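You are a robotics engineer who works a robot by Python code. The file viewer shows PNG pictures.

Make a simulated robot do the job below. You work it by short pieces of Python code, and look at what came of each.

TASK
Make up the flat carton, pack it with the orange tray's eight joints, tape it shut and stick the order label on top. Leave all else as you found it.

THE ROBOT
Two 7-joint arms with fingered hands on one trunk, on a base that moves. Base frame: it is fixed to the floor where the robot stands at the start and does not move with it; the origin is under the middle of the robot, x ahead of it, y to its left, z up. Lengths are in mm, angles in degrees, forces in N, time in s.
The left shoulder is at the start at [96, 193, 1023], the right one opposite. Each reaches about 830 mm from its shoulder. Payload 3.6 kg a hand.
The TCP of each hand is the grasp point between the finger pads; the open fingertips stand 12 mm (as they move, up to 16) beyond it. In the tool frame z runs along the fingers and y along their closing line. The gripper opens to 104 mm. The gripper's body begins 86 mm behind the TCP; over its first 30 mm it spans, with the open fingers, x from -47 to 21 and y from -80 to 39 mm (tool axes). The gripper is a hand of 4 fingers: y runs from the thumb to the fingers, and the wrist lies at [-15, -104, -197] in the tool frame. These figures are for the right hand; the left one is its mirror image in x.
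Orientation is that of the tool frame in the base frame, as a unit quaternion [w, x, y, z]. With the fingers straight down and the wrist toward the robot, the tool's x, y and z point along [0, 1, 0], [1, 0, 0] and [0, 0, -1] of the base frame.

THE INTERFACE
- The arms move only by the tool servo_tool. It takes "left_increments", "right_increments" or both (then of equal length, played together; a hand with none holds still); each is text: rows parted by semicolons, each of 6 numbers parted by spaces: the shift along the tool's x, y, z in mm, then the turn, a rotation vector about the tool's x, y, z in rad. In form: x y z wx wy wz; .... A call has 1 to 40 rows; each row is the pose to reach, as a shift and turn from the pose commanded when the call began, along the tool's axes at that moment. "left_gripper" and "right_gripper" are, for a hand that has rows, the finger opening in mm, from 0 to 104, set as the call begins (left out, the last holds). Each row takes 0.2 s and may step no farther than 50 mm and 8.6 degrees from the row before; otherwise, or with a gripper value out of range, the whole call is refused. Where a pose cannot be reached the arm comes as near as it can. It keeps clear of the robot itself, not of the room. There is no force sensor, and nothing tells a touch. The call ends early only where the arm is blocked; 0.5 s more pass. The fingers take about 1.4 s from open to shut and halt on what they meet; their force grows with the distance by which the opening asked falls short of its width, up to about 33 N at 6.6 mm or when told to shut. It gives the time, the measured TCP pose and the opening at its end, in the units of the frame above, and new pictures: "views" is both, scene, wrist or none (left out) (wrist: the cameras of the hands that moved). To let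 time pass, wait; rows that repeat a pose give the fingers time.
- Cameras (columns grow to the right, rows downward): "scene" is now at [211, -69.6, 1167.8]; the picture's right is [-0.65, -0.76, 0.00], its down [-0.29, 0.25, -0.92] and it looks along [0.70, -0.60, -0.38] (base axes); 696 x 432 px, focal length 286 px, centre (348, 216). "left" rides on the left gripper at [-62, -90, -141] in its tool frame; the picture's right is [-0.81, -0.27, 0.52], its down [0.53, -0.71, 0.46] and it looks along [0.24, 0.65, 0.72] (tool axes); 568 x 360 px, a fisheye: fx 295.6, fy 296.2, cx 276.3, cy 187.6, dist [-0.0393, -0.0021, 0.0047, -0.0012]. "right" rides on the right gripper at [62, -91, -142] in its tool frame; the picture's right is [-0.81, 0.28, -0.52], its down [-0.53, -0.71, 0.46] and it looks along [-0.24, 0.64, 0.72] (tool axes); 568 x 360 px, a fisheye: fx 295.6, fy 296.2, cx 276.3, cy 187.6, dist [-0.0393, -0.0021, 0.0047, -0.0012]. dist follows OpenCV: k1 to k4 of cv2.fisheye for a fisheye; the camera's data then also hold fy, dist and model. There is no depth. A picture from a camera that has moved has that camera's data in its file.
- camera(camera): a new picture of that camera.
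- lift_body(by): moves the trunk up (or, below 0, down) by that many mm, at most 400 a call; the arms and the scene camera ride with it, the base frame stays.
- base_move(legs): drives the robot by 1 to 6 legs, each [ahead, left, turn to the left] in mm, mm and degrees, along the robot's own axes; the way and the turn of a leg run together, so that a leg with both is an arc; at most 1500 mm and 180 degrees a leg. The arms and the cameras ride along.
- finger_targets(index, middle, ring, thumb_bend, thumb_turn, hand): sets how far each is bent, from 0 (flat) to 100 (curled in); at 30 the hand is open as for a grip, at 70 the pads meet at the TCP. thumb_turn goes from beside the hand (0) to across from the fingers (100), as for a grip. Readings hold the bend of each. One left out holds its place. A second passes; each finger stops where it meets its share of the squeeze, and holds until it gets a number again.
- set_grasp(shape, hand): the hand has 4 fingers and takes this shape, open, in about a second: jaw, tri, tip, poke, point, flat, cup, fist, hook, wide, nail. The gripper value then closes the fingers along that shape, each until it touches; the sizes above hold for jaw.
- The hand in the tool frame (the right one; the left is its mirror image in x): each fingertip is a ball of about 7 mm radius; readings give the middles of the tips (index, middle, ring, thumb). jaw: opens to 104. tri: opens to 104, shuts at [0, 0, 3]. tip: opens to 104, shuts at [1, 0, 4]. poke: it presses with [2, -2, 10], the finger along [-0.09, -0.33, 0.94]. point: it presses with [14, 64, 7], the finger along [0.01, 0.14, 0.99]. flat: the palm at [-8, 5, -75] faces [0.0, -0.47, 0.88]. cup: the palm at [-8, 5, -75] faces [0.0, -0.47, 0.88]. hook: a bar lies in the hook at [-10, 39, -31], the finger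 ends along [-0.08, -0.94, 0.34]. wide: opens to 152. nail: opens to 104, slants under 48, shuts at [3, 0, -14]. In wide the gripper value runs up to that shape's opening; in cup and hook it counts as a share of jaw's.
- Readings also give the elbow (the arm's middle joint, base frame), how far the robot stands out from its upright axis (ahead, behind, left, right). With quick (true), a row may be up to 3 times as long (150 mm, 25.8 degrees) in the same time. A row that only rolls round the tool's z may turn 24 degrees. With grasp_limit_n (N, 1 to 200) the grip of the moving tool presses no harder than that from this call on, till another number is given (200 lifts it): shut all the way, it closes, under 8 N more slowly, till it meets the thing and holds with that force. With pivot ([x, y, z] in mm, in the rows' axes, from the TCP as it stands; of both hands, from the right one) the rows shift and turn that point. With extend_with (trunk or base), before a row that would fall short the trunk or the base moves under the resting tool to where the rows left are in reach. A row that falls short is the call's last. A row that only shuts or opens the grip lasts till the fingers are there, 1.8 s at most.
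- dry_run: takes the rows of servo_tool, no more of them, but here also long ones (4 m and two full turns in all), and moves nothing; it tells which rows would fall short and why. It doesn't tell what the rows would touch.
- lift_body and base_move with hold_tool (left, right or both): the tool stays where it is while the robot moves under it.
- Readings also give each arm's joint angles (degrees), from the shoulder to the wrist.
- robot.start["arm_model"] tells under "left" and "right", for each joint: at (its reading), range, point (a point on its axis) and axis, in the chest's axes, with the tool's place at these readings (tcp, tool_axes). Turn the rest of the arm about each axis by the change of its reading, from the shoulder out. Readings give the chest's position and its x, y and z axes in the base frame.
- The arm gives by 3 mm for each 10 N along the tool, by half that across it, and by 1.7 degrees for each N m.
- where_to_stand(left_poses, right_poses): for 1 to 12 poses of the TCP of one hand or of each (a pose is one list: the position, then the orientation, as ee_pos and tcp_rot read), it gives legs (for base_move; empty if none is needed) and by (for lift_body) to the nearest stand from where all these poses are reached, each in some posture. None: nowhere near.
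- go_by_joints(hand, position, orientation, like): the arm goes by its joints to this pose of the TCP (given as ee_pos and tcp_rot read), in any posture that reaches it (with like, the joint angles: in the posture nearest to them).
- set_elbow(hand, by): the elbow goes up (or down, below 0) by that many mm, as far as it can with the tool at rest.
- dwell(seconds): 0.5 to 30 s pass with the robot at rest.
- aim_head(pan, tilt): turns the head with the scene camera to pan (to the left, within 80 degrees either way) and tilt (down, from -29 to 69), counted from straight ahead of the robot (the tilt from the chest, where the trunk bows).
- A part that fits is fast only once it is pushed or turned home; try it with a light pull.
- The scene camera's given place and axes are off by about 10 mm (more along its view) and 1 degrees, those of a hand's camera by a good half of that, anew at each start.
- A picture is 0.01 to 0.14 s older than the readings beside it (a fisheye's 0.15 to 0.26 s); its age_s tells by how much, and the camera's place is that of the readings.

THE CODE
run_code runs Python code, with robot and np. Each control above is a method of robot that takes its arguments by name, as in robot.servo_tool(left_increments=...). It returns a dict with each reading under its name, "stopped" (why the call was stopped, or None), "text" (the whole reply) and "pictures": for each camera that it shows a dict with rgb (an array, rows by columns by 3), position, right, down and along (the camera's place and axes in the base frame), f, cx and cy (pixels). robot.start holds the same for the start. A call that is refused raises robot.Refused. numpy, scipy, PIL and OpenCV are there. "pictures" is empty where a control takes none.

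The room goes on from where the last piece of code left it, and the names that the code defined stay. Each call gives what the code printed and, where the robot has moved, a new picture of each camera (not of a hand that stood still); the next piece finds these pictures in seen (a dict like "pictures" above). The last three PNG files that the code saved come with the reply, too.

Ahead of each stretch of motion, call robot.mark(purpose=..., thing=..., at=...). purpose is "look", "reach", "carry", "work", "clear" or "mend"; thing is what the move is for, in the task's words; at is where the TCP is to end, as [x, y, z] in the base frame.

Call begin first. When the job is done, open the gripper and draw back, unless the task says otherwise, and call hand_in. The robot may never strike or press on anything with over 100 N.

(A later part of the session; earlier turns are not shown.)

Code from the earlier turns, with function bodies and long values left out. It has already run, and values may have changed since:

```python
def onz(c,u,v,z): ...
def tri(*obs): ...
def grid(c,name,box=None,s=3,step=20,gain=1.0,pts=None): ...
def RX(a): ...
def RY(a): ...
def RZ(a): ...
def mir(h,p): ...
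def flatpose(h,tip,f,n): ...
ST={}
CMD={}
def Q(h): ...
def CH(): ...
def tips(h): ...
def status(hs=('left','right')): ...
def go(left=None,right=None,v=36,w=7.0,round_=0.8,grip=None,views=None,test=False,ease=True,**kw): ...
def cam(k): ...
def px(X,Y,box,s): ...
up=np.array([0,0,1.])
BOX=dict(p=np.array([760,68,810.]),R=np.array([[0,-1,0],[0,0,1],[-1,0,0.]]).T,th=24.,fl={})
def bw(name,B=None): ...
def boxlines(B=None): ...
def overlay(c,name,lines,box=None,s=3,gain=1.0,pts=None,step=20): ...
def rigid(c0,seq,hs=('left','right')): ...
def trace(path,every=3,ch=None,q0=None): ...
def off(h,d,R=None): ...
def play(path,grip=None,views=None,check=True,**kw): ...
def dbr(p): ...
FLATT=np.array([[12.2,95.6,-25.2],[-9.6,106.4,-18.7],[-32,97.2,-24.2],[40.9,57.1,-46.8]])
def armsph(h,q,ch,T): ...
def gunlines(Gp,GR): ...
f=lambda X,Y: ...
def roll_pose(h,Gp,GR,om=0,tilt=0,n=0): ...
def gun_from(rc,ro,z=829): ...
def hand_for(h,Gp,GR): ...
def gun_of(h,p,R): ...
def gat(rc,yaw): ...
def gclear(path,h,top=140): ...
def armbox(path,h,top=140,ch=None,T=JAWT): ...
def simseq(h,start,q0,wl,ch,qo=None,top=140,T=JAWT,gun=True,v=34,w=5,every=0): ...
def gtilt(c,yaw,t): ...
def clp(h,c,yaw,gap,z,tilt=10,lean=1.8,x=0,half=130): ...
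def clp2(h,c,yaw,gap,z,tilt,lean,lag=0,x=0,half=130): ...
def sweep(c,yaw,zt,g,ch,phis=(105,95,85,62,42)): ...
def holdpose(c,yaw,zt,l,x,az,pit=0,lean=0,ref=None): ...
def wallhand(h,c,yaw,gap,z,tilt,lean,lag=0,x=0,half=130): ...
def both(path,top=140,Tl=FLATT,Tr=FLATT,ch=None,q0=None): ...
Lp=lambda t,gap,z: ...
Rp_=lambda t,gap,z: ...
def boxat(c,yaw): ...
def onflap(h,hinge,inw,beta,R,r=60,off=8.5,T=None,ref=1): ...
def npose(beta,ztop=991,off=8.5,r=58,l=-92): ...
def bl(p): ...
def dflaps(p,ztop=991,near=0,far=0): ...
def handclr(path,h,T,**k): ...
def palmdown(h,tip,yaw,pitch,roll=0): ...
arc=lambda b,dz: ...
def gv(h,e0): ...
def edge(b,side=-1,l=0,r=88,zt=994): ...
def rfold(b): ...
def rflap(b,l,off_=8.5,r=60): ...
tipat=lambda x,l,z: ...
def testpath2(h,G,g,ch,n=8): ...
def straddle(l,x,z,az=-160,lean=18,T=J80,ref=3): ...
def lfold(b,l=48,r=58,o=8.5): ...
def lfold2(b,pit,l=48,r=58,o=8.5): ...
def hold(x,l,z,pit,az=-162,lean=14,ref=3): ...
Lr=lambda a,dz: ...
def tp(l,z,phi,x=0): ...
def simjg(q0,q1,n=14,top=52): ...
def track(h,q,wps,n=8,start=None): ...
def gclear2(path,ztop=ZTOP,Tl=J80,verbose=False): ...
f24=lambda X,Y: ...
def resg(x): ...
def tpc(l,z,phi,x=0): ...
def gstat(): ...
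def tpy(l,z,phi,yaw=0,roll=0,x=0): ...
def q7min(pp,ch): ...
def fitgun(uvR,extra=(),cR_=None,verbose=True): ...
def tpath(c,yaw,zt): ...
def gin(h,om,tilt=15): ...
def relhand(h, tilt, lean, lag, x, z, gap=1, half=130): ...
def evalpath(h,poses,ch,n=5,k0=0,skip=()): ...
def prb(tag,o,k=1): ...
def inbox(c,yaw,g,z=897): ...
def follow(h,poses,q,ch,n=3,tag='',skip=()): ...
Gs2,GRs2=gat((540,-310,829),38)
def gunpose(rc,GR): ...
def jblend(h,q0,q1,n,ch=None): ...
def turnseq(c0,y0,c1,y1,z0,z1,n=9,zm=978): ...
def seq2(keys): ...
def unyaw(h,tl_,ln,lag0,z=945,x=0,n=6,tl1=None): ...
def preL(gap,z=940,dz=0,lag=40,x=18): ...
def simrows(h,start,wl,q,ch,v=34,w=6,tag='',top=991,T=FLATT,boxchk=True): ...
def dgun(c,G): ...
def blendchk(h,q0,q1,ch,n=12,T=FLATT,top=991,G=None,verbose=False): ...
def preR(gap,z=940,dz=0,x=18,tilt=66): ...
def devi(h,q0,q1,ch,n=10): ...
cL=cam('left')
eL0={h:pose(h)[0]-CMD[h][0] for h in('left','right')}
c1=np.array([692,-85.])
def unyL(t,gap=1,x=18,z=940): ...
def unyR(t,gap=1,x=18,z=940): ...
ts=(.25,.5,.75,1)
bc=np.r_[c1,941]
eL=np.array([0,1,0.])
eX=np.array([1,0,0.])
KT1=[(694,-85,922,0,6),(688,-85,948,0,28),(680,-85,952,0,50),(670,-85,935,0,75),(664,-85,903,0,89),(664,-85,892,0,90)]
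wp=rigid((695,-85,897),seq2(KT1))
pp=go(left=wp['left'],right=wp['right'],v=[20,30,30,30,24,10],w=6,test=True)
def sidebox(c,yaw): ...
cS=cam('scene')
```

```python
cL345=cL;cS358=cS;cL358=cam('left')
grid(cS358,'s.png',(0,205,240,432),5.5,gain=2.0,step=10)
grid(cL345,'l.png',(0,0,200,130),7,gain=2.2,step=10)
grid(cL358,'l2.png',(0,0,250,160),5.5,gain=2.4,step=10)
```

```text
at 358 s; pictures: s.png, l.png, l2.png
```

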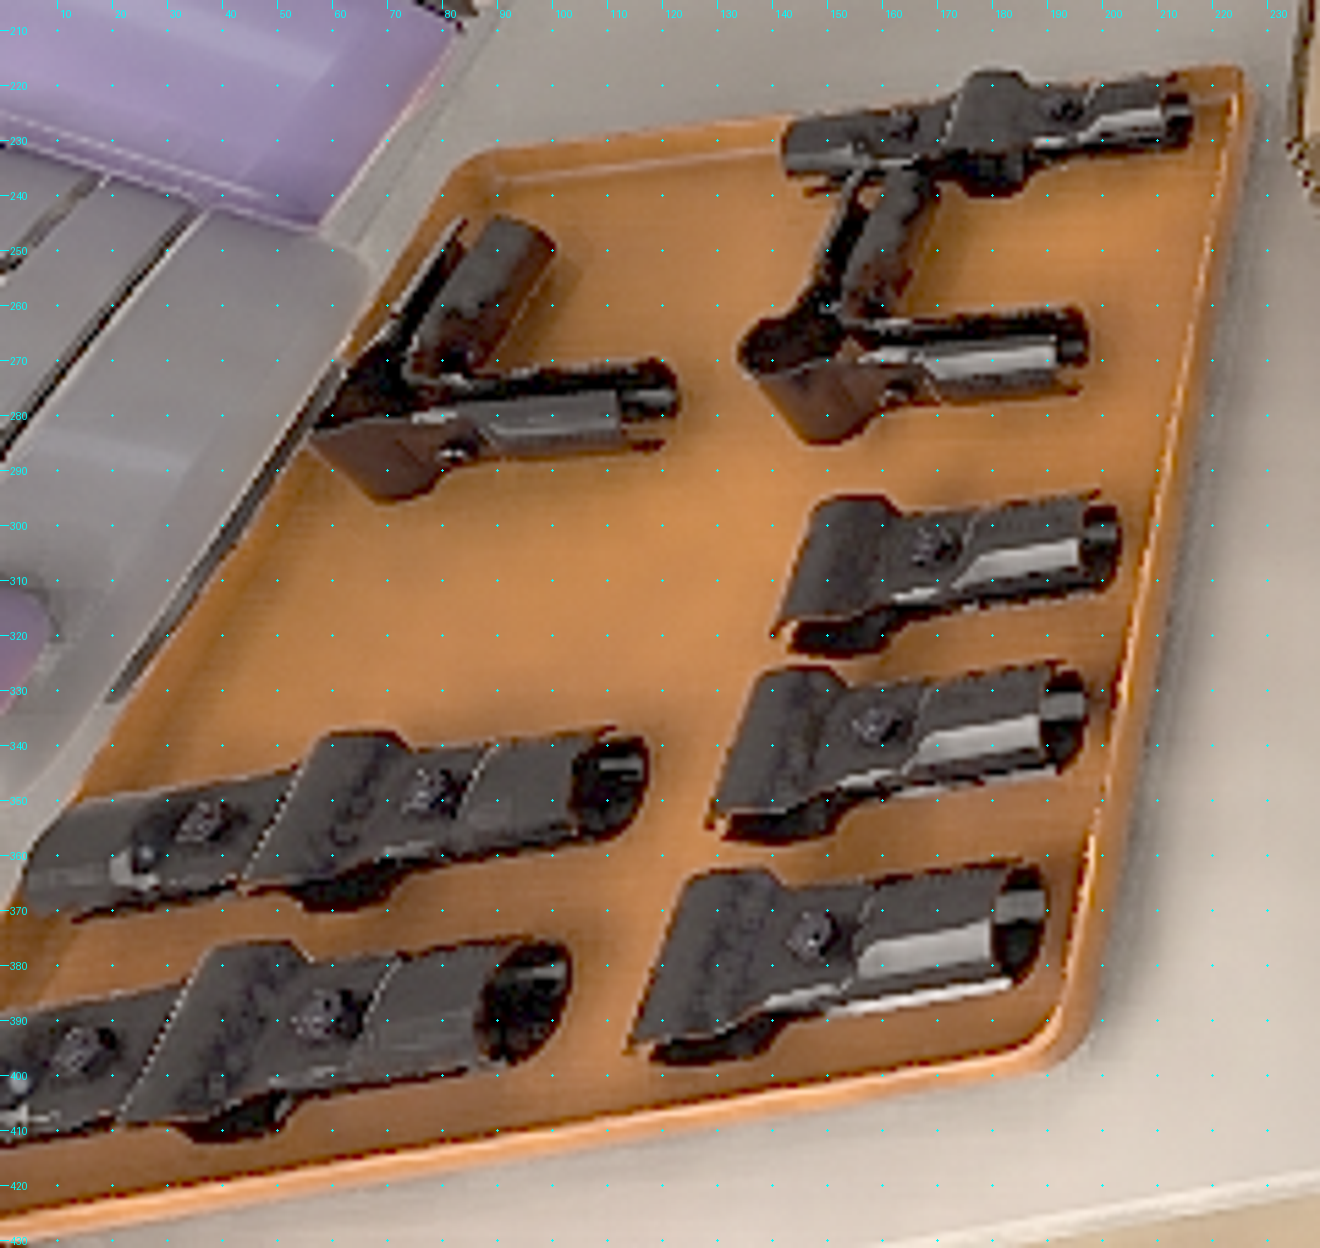

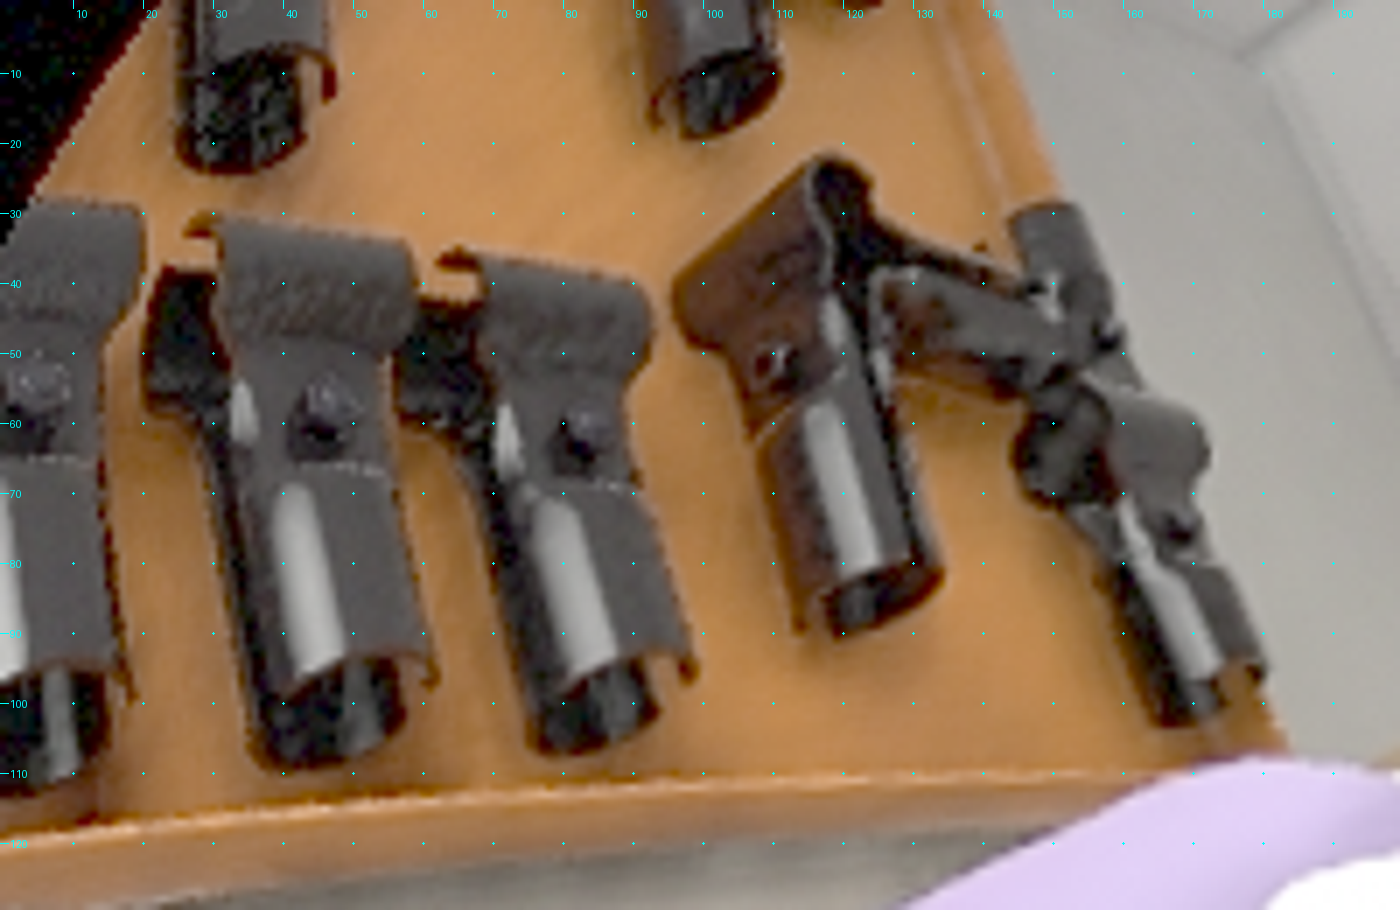

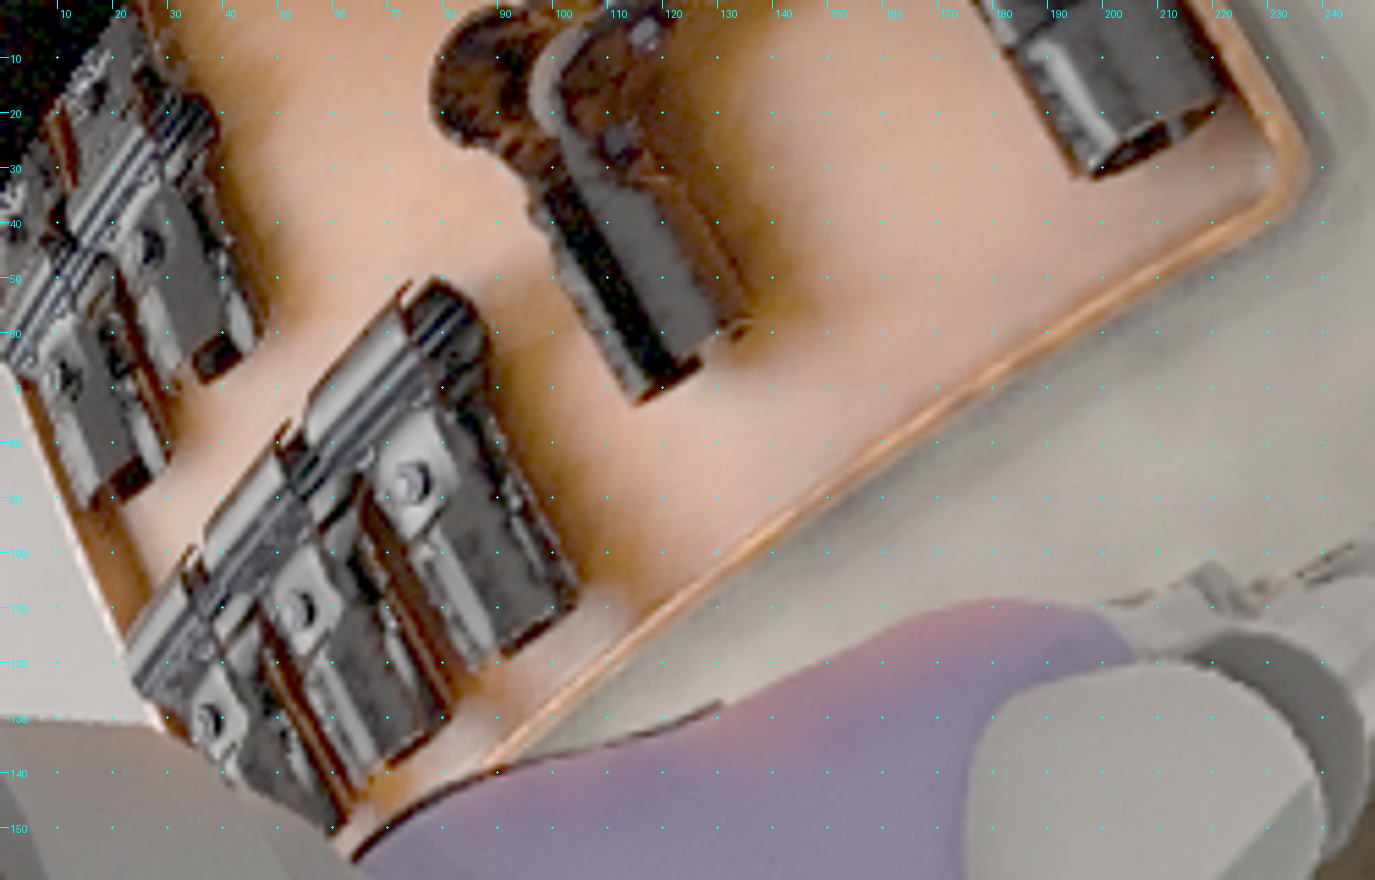

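```python
fS=lambda X,Y:(cS358,*px(X,Y,(0,205),5.5));fA=lambda X,Y:(cL345,*px(X,Y,(0,0),7));fB=lambda X,Y:(cL358,*px(X,Y,(0,0),5.5))
for nm,o in dict(t3bolt=[fS(935,543),fA(583,430),fB(413,483)],t2bolt=[fS(878,726),fA(327,398),fB(297,608)],t1bolt=[fS(815,932),fA(35,378),fB(207,718)],
  s2bolt=[fS(433,790),fB(146,245)],s1bolt=[fS(325,1015),fB(62,375)],s2bolt2=[fS(200,820),fB(92,90)],
  t3endtopfar=[fS(1085,495),fA(660,660),fB(540,630)],traycorner=[fS(1240,70),fB(1305,170)]).items():
    print(nm,tri(*o))
Z=lambda f,z:np.round(onz(*f,z)[:2]).tolist()
for nm,pts,z in (('t1 head top',[(700,875),(775,878),(635,1045),(720,1030)],836),('t1 tube end',[(1020,862),(1010,985),(1047,915)],822),('t2 head',[(770,668),(835,672),(712,825)],836),('t2 end',[(1055,662),(1055,772),(1088,710)],822),('t3 head',[(830,497),(888,500),(775,632)],836),('t3 end',[(1098,492),(1090,595),(1122,535)],822),
    ('s1',[(530,942),(515,1062),(572,990),(230,945),(295,945),(130,1120),(225,1115)],826),('s2',[(610,728),(600,835),(648,775),(325,733),(400,738),(245,885),(30,860),(70,920)],826),
    ('La',[(315,428),(655,362),(660,448),(680,400),(465,218),(555,240),(390,498)],826),('Lb',[(742,355),(1075,312),(1078,392),(1090,350),(825,442),(850,180),(935,175)],826),('s3',[(790,120),(785,170),(1175,75),(1185,135),(990,75),(1000,195)],826),('tray',[(480,155),(1240,70),(1075,1055),(0,1235)],819)):
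    print(nm,[Z(fS(*p),z) for p in pts])
```

```text
t3bolt (array([557.4, 199.4, 831.7]), [0.1, 0.4, 0.3])
t2bolt (array([502.6, 202.6, 831.9]), [1.0, 1.0, 0.2])
t1bolt (array([448.8, 205.1, 832.4]), [0.9, 0.9, 0.1])
s2bolt (array([507.3, 323.5, 829.6]), [1.0, 1.0])
s1bolt (array([451.6, 326.3, 829.4]), [1.3, 1.3])
s2bolt2 (array([510.1, 383.5, 830.6]), [1.5, 1.5])
t3endtopfar (array([564.5, 154. , 828.4]), [3.6, 2.3, 3.8])
traycorner (array([757.5, 131.6, 817.1]), [0.9, 0.9])
t1 head top [[467.0, 238.0], [463.0, 217.0], [428.0, 241.0], [427.0, 221.0]]
t1 tube end [[460.0, 160.0], [428.0, 157.0], [444.0, 150.0]]
t2 head [[523.0, 236.0], [518.0, 217.0], [480.0, 239.0]]
t2 end [[516.0, 160.0], [483.0, 155.0], [499.0, 148.0]]
t3 head [[577.0, 233.0], [573.0, 215.0], [534.0, 238.0]]
t3 end [[571.0, 157.0], [536.0, 153.0], [555.0, 147.0]]
s1 [[462.0, 284.0], [432.0, 277.0], [447.0, 269.0], [476.0, 365.0], [473.0, 347.0], [437.0, 369.0], [433.0, 345.0]]
s2 [[518.0, 284.0], [487.0, 276.0], [502.0, 268.0], [533.0, 367.0], [527.0, 344.0], [492.0, 369.0], [510.0, 432.0], [491.0, 412.0]]
La [[644.0, 420.0], [649.0, 314.0], [613.0, 301.0], [631.0, 301.0], [730.0, 407.0], [712.0, 370.0], [611.0, 382.0]]
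Lb [[646.0, 285.0], [642.0, 174.0], [609.0, 168.0], [625.0, 166.0], [605.0, 247.0], [720.0, 269.0], [717.0, 237.0]]
s3 [[757.0, 300.0], [731.0, 295.0], [751.0, 154.0], [718.0, 146.0], [766.0, 227.0], [702.0, 211.0]]
tray [[769.0, 422.0], [756.0, 132.0], [409.0, 138.0], [418.0, 394.0]]
at 358 s; pictures: none, as the robot has not moved
```

```python
cs=np.array([663,-84.])
def cl2(h,gap,tilt,x,z): return wallhand(h,cs,0,gap,z,tilt,6,0,x)
sw={h:[cl2(h,9,0,46,880),cl2(h,14,30,46,895),cl2(h,14,65,44,915),cl2(h,8,tl_,42,926),cl2(h,-0.5,tl_,42,926)] for h,tl_ in(('left',85),('right',89))}
KT2=[(662,-84,918,0,6),(660,-83,945,2,28),(655,-82,953,6,50),(648,-80,938,11,75),(642,-79,908,15,89),(642,-79,897,15,90)]
cF=np.array([665,-75.]);yF=38
def endp(h,t,gap):
    c=np.array([642,-79.])*(1-t)+cF*t;y=15+(yF-15)*t
    return wallhand(h,c,y,gap,855+10*t,-5+15*t,6,8*t,34*(1-t)+10*t) if h=='left' else wallhand(h,c,y,gap,855+10*t,-1+36*t,6,0,34*(1-t)+10*t)
for h in('left','right'):
    q,last=simrows(h,CMD[h],sw[h],Q(h),CH(),tag='swivel',boxchk=False,w=7)
    c0=np.array([663,-84,892.5]);wl=[(c+R@(last[0]-c0),R@last[1]) for c,R in seq2(KT2)]
    q,last=simrows(h,last,wl,q,CH(),tag='T2',boxchk=False)
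    print(np.round(last[0]-endp(h,0,-.5)[0],1))
    q,last=simrows(h,last,[endp(h,.5,1),endp(h,1,1)],q,CH(),tag='yaw',boxchk=False)
```

```text
swivel left 16 marg (19, 0) err 0.3 {'sill': (41, 'fore', 10), 'tray': (31, 'fore', 15)} [ 27.  30. -27. 120. -12. -19. 136.] [200. 275. 900.]
T2 left 18 marg (14, 15) err 0.4 {'tray': (41, 'fore', 0)} [  75.   25.  -31.   91.   64. -101.  152.] [ 406.  247. 1000.]
[ 7.6 -3.4 -6.6]
yaw left 6 marg (1, 5) err 0.2 {} [ 60.  29. -31. 124.  47. -97. 171.] [349. 268. 956.]
swivel right 17 marg (10, 0) err 0.2 {'card': (32, 'fore', 9), 'table': (55, 'fore', 16)} [ 20.  26. -15. 117.  28. -10.  91.] [ 168. -385.  891.]
T2 right 18 marg (7, 15) err 0.3 {'card': (56, 'fore', 5)} [  86.   15.  -27.   61.   59. -108.  107.] [ 450. -322. 1039.]
[ 4.7  7.4 -6.6]
yaw right 10 marg (8, 0) err 0.5 {} [ 73.  21. -16.  71.  72. -94.  64.] [ 406. -362.  992.]
at 358 s; pictures: none, as the robot has not moved
```

```python
def wh(h,c,yaw,gap,z,tilt,lean=4,lag=0,x=0,half=130):
    s=1 if h=='left' else -1;n=RZ(yaw)@np.array([0,s,0.])
    Rm=RZ(yaw-lag)@RY(-tilt)@RX(-s*lean);p,R=flatpose(h,np.array([c[0],c[1],z])+RZ(yaw)@np.array([x,s*(half+5+gap),0]),Rm@[0,0,-1],Rm@[0,-s,0])
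    d=min((p+R@mir(h,t)-np.array([c[0],c[1],0]))@n for t in FLATT[:3]);return p+n*(half+5+gap-d),R
def cl2(h,gap,tilt,x,z): return wh(h,cs,0,gap,z,tilt,3.5,0,x)
sw={h:[cl2(h,10,0,46,880),cl2(h,14,30,46,895),cl2(h,14,65,44,918),cl2(h,8,tl_,42,930),cl2(h,-0.5,tl_,42,930)] for h,tl_ in(('left',84),('right',88))}
def endp(h,t,gap):
    c=np.array([642,-79.])*(1-t)+cF*t;y=15+(yF-15)*t
    return wh(h,c,y,gap,855+10*t,-6+12*t,3.5,12*t,37.5*(1-t)+10*t) if h=='left' else wh(h,c,y,gap,855+10*t,-2+34*t,3.5,0,37.5*(1-t)+10*t)
for h in('left','right'):
    q,last=simrows(h,CMD[h],sw[h],Q(h),CH(),tag='swivel',boxchk=False,w=7)
    print('gun',min((round(dgun(c,(Gs2,GRs2))-r),n_) for c,r,n_ in armsph(h,q,CH(),FLATT)))
    c0=np.array([663,-84,892.5]);wl=[(c+R@(last[0]-c0),R@last[1]) for c,R in seq2(KT2)]
    q,last=simrows(h,last,wl,q,CH(),tag='T2',boxchk=False)
    print(np.round(last[0]-endp(h,0,-.5)[0],1))
    q,last=simrows(h,last,[endp(h,.5,1),endp(h,1,1)],q,CH(),tag='yaw',boxchk=False)
pp=go(left=sw['left'],right=sw['right'],v=[10,30,30,30,8],w=7,test=True)
```

```text
swivel left 16 marg (18, 11) err 0.2 {'sill': (34, 'fore', 10), 'tray': (46, 'fore', 15)} [ 31.  37. -30. 121.  -5. -21. 132.] [217. 305. 921.]
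gun (262, 'wrist')
T2 left 18 marg (15, 3) err 0.4 {'sill': (46, 'fore', 3), 'tray': (56, 'fore', 0)} [ 79.  30. -38.  87.  75. -95. 146.] [ 408.  269. 1020.]
[-0. -0.  0.]
yaw left 5 marg (1, 4) err 0.3 {} [ 68.  35. -38. 119.  58. -92. 171.] [367. 293. 990.]
swivel right 16 marg (10, 0) err 0.2 {'card': (27, 'fore', 9)} [ 22.  32. -16. 118.  33. -13.  87.] [ 178. -413.  906.]
gun (31, 'wrist')
T2 right 18 marg (9, 15) err 0.3 {'card': (35, 'fore', 4)} [  91.   16.  -33.   52.   68. -106.   99.] [ 459. -326. 1063.]
[-0.  0. -0.]
yaw right 9 marg (10, 0) err 0.5 {} [ 77.  24. -25.  70.  76. -92.  65.] [ 414. -373. 1011.]
pred left 18 rows err 0.3 marg 18 q [ 31.  37. -30. 121.  -5. -21. 131.] {'sill': (34, 'fore', 11), 'tray': (45, 'fore', 17)}
pred right 18 rows err 0.4 marg 10 q [ 22.  32. -16. 118.  33. -13.  87.] {'card': (27, 'fore', 10)}
dry: every row is in reach
left fingertips at the last pose, as now bent (base frame): [[697.0, 53.0, 956.0], [706.0, 51.0, 932.0], [694.0, 52.0, 912.0], [656.0, 56.0, 989.0]]
right fingertips at the last pose, as now bent (base frame): [[695.0, -219.0, 953.0], [705.0, -216.0, 930.0], [694.0, -218.0, 908.0], [651.0, -224.0, 982.0]]
at 358 s; pictures: scene
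```

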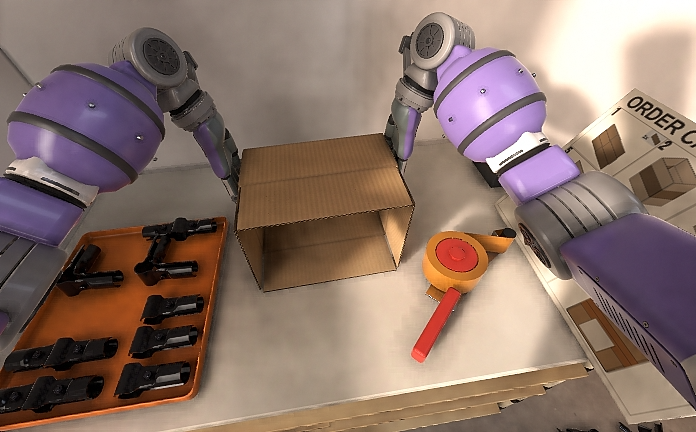

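```python
sw={h:[cl2(h,9,0,46,880),cl2(h,11,30,46,895),cl2(h,11,65,44,918),cl2(h,8,tl_,42,930),cl2(h,-1,tl_,42,930)] for h,tl_ in(('left',84),('right',88))}
robot.mark(purpose='reach',thing='carton',at=[float(v) for v in sw['right'][-1][0]])
go(left=sw['left'],right=sw['right'],v=[10,30,30,30,8],w=7)
for h in('left','right'): print(h,gv(h,eL0[h]),ST[h+'_bend'],[np.round(t).tolist() for t in tips(h)])
status()
cS=cam('scene');overlay(cS,'s.png',boxlines(),(160,80,480,320),4)
```

```text
left ('give x,l,z', array([-0.4,  3.7, -0.8]), 'rot', array([ 0.2, -0.3,  1.1])) [0.0, 0.0, 0.0, 70.0, 0.0] [[695.0, 57.0, 955.0], [705.0, 58.0, 931.0], [693.0, 57.0, 912.0], [653.0, 59.0, 988.0]]
right ('give x,l,z', array([ 0.9, -1.5, -1.1]), 'rot', array([-0.1, -0. , -0.4])) [0.0, 0.0, 0.0, 32.0, 0.0] [[696.0, -223.0, 952.0], [707.0, -223.0, 930.0], [695.0, -221.0, 908.0], [651.0, -225.0, 983.0]]
left tcp [618.2  -7.3 951. ] err [-0.3  4.   0.8] rot [ 0.2 -0.3  1.1] q [ 30.  36. -29. 122.  -6. -22. 131.] el [213.7, 298.6, 917.4] w 0.0 {'tray': (46, 'fore')}
right tcp [ 617.9 -158.2  943.2] err [ 0.6 -1.5 -0.9] rot [-0.1 -0.  -0.4] q [ 22.  31. -16. 118.  32. -13.  88.] el [176.4, -410.4, 902.6] w 0.0 {'card': (62, 'fore'), 'table': (67, 'fore')}
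t 361.8 base [105.5, -65.5, 0.1] chest [158.9, -63.4, 1186.1]
at 362 s; pictures: scene, right, left, s.png
```

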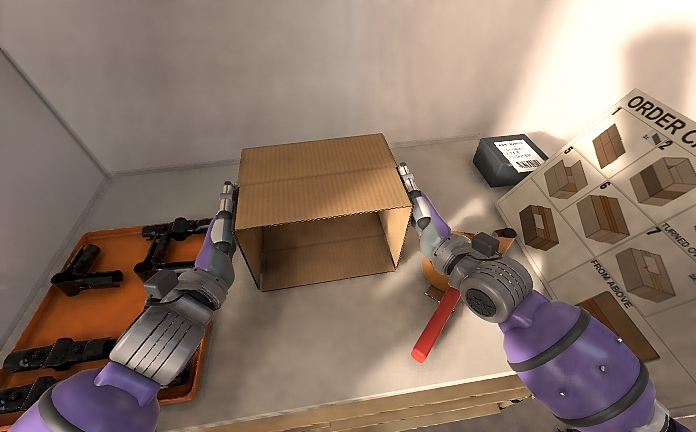

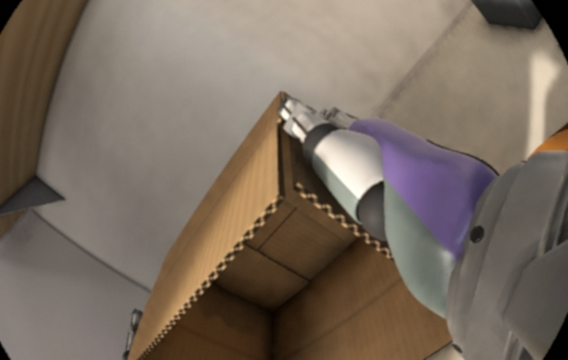

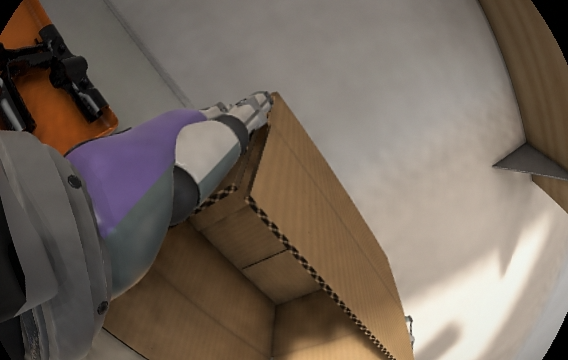

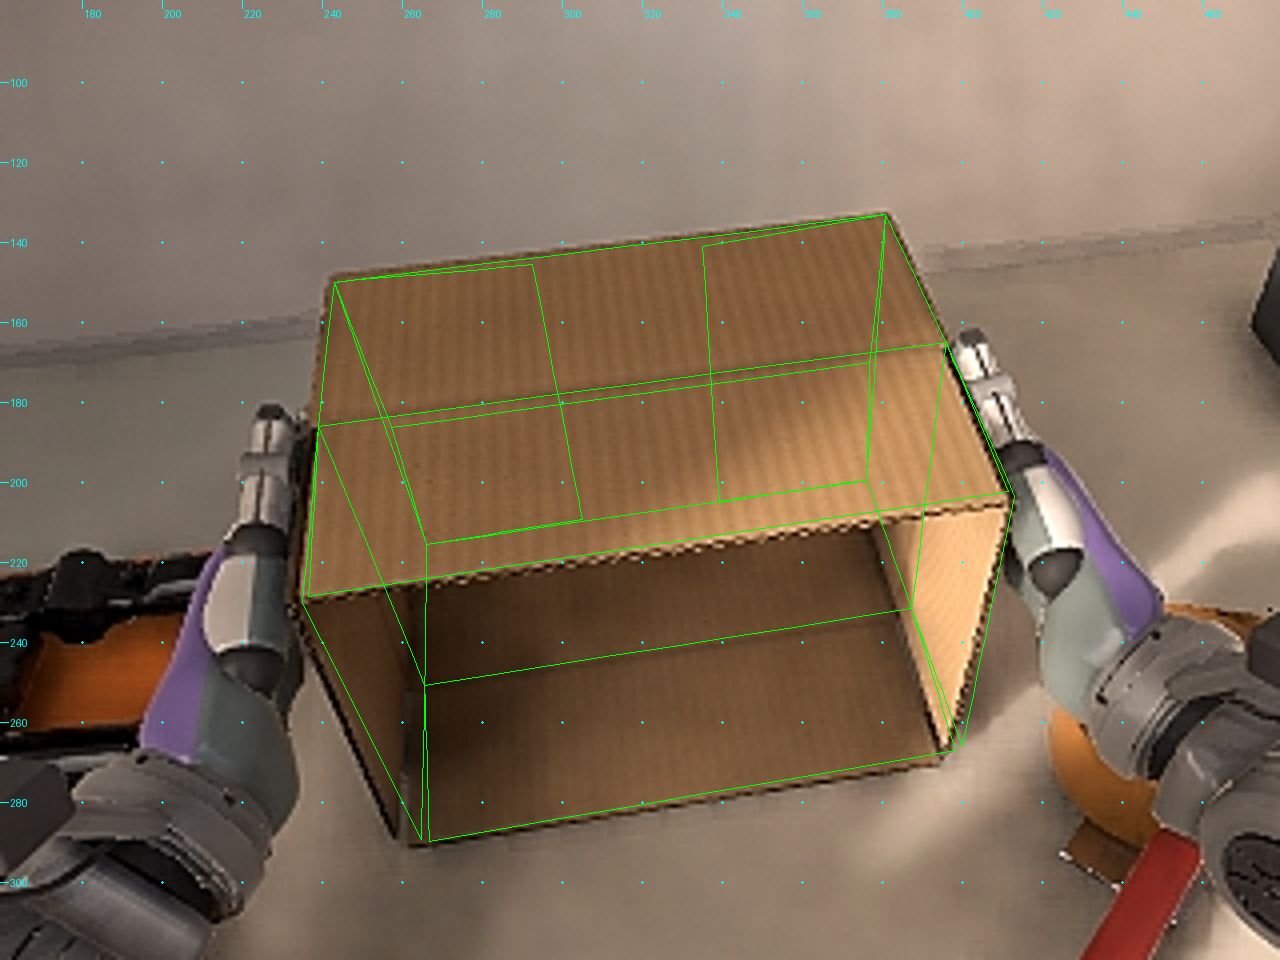

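```python
wp=rigid((663,-84,892.5),seq2(KT2))
pp=go(left=wp['left'],right=wp['right'],v=[20,30,30,30,24,10],w=6,test=True)
for p,R in pp['left'][::2]:
    Rr_=R@CMD['left'][1].T;c_=p-Rr_@(CMD['left'][0]-np.array([663,-84,892.5]))
    print(round(min((c_+Rr_@np.array([a,0,b]))[2] for a in(-97,97) for b in(-92,92))-801),end=' ')
robot.mark(purpose='work',thing='carton',at=[float(v) for v in wp['right'][-1][0]])
play(pp)
for h in('left','right'): print(h,gv(h,eL0[h]),ST[h+'_bend'],[np.round(t).tolist() for t in tips(h)])
status()
def upbox(c,yaw,fl=None):
    global bc,eL,eX
    boxat(c,yaw);BOX['p'][2]=854;BOX['fl']={'AB-':90,'BC-':90,'CD-':90,'AD-':90,'AB+':90,'BC+':90,'CD+':90,'AD+':90}
    for k in ('AB','BC','CD','AD'):
        s='+' if bw('A+')[2]>bw('A-')[2] else '-';BOX['fl'][k+s]=(fl or {}).get(k,0)
    bc=np.r_[c[0],c[1],854];eL=RZ(yaw)@np.array([0,1,0.]);eX=np.cross(eL,up)
upbox((642,-79),15);print(BOX['fl'],bw('A+'),bw('A-'))
cS=cam('scene');overlay(cS,'s.png',boxlines(),(160,80,480,320),4)
```

```text
pred left 19 rows err 0.5 marg 15 q [ 78.  29. -37.  87.  74. -95. 146.] {'sill': (48, 'fore', 3), 'tray': (52, 'fore', 0)}
pred right 19 rows err 0.3 marg 9 q [  91.   16.  -34.   53.   68. -106.   99.] {'card': (34, 'fore', 5)}
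dry: every row is in reach
left fingertips at the last pose, as now bent (base frame): [[667.0, 69.0, 865.0], [644.0, 62.0, 856.0], [625.0, 57.0, 868.0], [698.0, 81.0, 907.0]]
right fingertips at the last pose, as now bent (base frame): [[736.0, -196.0, 864.0], [713.0, -201.0, 854.0], [692.0, -206.0, 865.0], [766.0, -190.0, 909.0]]
2 13 14 15 15 16 16 15 6 -1 left ('give x,l,z', array([ 1.4,  3.7, -1.3]), 'rot', array([0.9, 0.3, 0. ])) [1.0, 1.0, 0.0, 71.0, 0.0] [[667.0, 72.0, 866.0], [645.0, 65.0, 857.0], [624.0, 60.0, 868.0], [698.0, 84.0, 907.0]]
right ('give x,l,z', array([ 2.9, -3.4, -0.3]), 'rot', array([-1.3, -0.4, -0.1])) [1.0, 0.0, 1.0, 32.0, 0.0] [[739.0, -199.0, 867.0], [716.0, -204.0, 857.0], [695.0, -209.0, 867.0], [770.0, -192.0, 912.0]]
left tcp [680.4  10.2 941.8] err [1.5 4.1 0.3] rot [0.9 0.3 0. ] q [ 79.  29. -37.  87.  74. -96. 145.] el [406.9, 266.1, 1020.4] w 96.0 {}
right tcp [ 713.3 -139.3  942.6] err [ 2.7 -3.4 -0.1] rot [-1.3 -0.4 -0.1] q [  91.   16.  -34.   53.   67. -106.   99.] el [460.8, -326.7, 1063.5] w 95.8 {}
t 366.2 base [105.5, -65.5, 0.1] chest [158.7, -63.4, 1186.2]
{'AB-': 0, 'BC-': 0, 'CD-': 0, 'AD-': 0, 'AB+': 90, 'BC+': 90, 'CD+': 90, 'AD+': 90} [695.3  69.9 804. ] [695.3  69.9 904. ]
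at 366 s; pictures: scene, right, left, s.png
```

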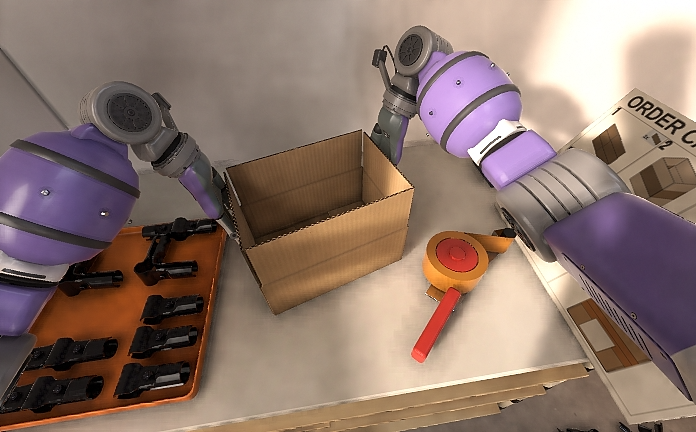

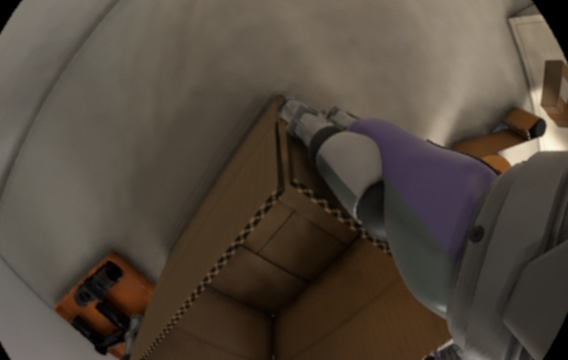

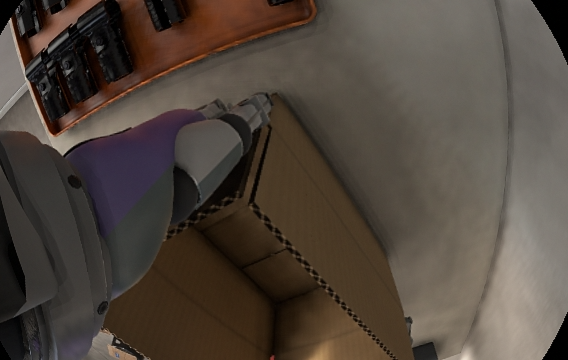

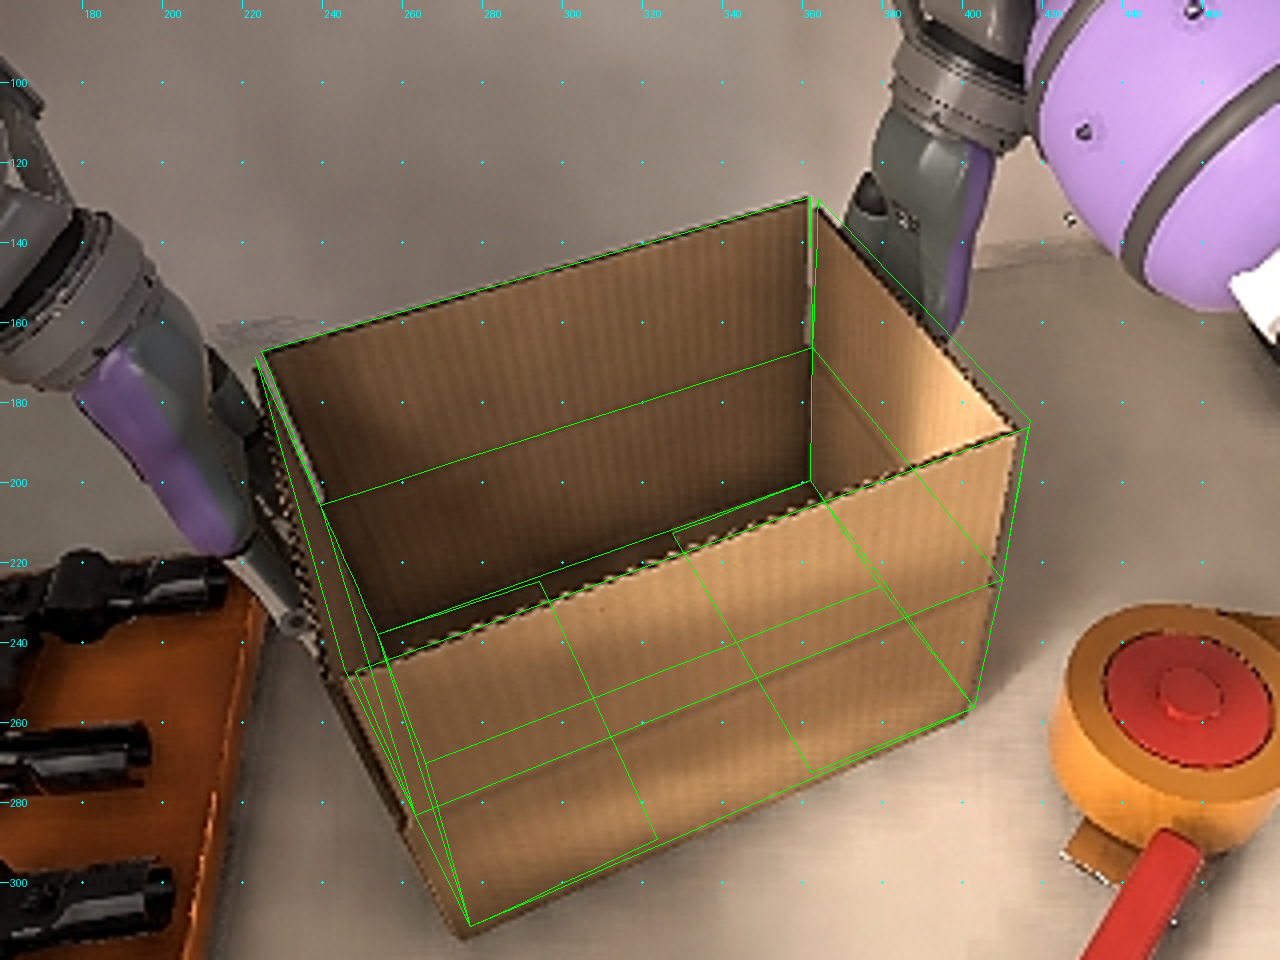

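```python
cF=np.array([665,-75.]);yF=37
def endp(h,t,gap):
    c=np.array([642,-79.])*(1-t)+cF*t;y=15+(yF-15)*t
    return wh(h,c,y,gap,856+6*t,-6+10*t,3.5,14*t,37.5*(1-t)+22*t) if h=='left' else wh(h,c,y,gap,856+6*t,-2+28*t,3.5,0,37.5*(1-t)+22*t)
pp=go(left=[endp('left',.3,2),endp('left',1,2)],right=[endp('right',.3,2),endp('right',1,2)],v=18,w=4.5,test=True)
robot.mark(purpose='work',thing='carton',at=[float(v) for v in endp('right',1,2)[0]])
play(pp);upbox(cF,yF)
for h in('left','right'): print(h,gv(h,eL0[h]),ST[h+'_bend'],[bl(t).tolist() for t in tips(h)])
status()
cS=cam('scene');overlay(cS,'s.png',boxlines(),(160,80,480,320),4)
```

```text
pred left 10 rows err 0.4 marg 7 q [ 69.  35. -36. 114.  63. -92. 165.] {}
pred right 10 rows err 0.4 marg 9 q [ 83.  21. -28.  62.  73. -95.  68.] {}
dry: every row is in reach
left fingertips at the last pose, as now bent (base frame): [[618.0, 60.0, 878.0], [599.0, 51.0, 865.0], [578.0, 43.0, 871.0], [640.0, 74.0, 924.0]]
right fingertips at the last pose, as now bent (base frame): [[778.0, -162.0, 882.0], [765.0, -171.0, 862.0], [746.0, -186.0, 861.0], [786.0, -161.0, 936.0]]
left ('give x,l,z', array([2.6, 0.7, 0.8]), 'rot', array([ 0.2, -0.1,  0.3])) [0.0, 0.0, 0.0, 32.0, 1.0] [[46.0, 139.0, 877.0], [26.0, 140.0, 866.0], [4.0, 148.0, 873.0], [72.0, 135.0, 924.0]]
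right ('give x,l,z', array([-0.3,  0.3, -0.4]), 'rot', array([-0.3, -0.2, -0.3])) [0.0, 1.0, 1.0, 32.0, 0.0] [[36.0, -138.0, 882.0], [21.0, -137.0, 863.0], [-3.0, -137.0, 861.0], [42.0, -143.0, 935.0]]
left tcp [627.7  -1.3 953.1] err [1.8 2.5 2.4] rot [ 0.2 -0.   0.3] q [ 70.  36. -37. 114.  64. -91. 165.] el [368.2, 298.0, 1000.3] w 96.0 {}
right tcp [ 704.5 -139.4  945.8] err [-0.7  0.1 -0.2] rot [-0.2 -0.4 -0.3] q [ 83.  20. -28.  62.  72. -95.  68.] el [437.0, -352.7, 1027.8] w 0.0 {}
t 368.7 base [105.5, -65.5, 0.1] chest [157.3, -63.0, 1186.5]
at 369 s; pictures: scene, right, left, s.png
```

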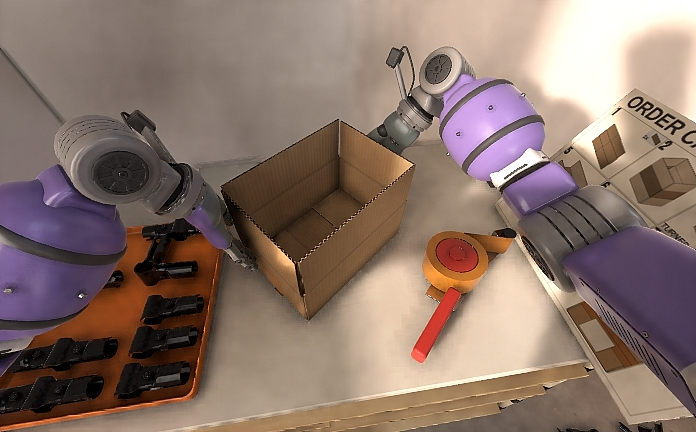

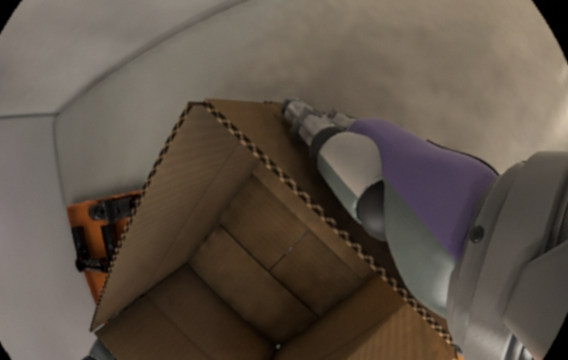

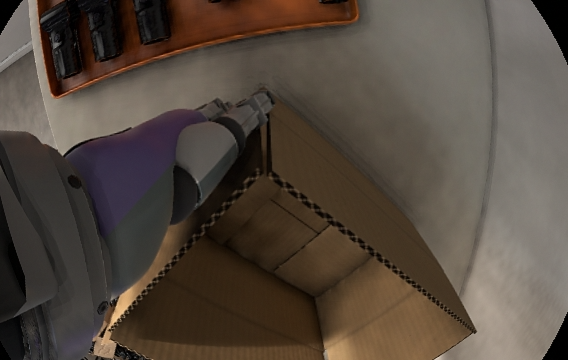

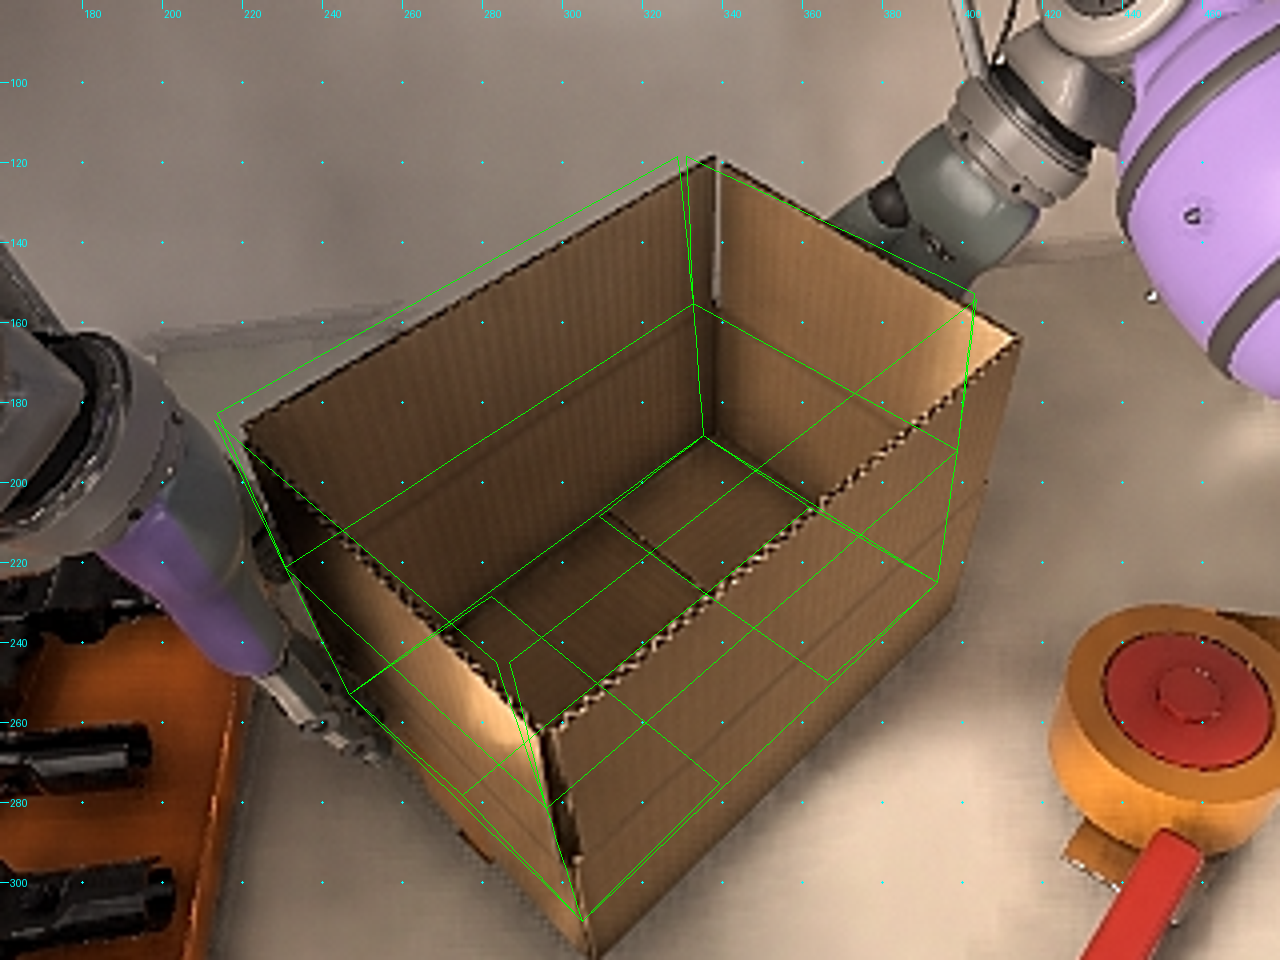

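```python
robot.mark(purpose='clear',thing='carton',at=[float(v) for v in CMD['left'][0]+eL*45+up*40])
go(left=[off('left',eL*7),off('left',eL*25+up*10),off('left',eL*50+up*45)],right=[off('right',-eL*7),off('right',-eL*14+up*5),off('right',-eL*18+up*30)],v=[5,15,25],round_=.5)
status()
cS=cam('scene');cR=cam('right');cL=cam('left')
overlay(cS,'s.png',[],(200,100,440,340),5,gain=1.3);overlay(cR,'r.png',[],(60,60,500,360),3,gain=1.8);overlay(cL,'l.png',[],(60,0,520,360),3,gain=1.8)
```

```text
left tcp [596.2  35.1 998.1] err [ 0.4 -1.   2.4] rot [ 0.  -0.1  0.2] q [ 70.  43. -30. 122.  72. -96. 167.] el [358.6, 329.2, 1018.7] w 96.0 {}
right tcp [ 716.8 -153.6  975.8] err [ 0.8  0.3 -0.2] rot [ 0.1 -0.  -0.2] q [ 88.  20. -27.  58.  73. -98.  66.] el [447.7, -353.3, 1052.9] w 96.0 {}
t 370.7 base [105.5, -65.5, 0.1] chest [157.3, -63.0, 1186.5]
at 371 s; pictures: scene, right, left, s.png, r.png, l.png
```

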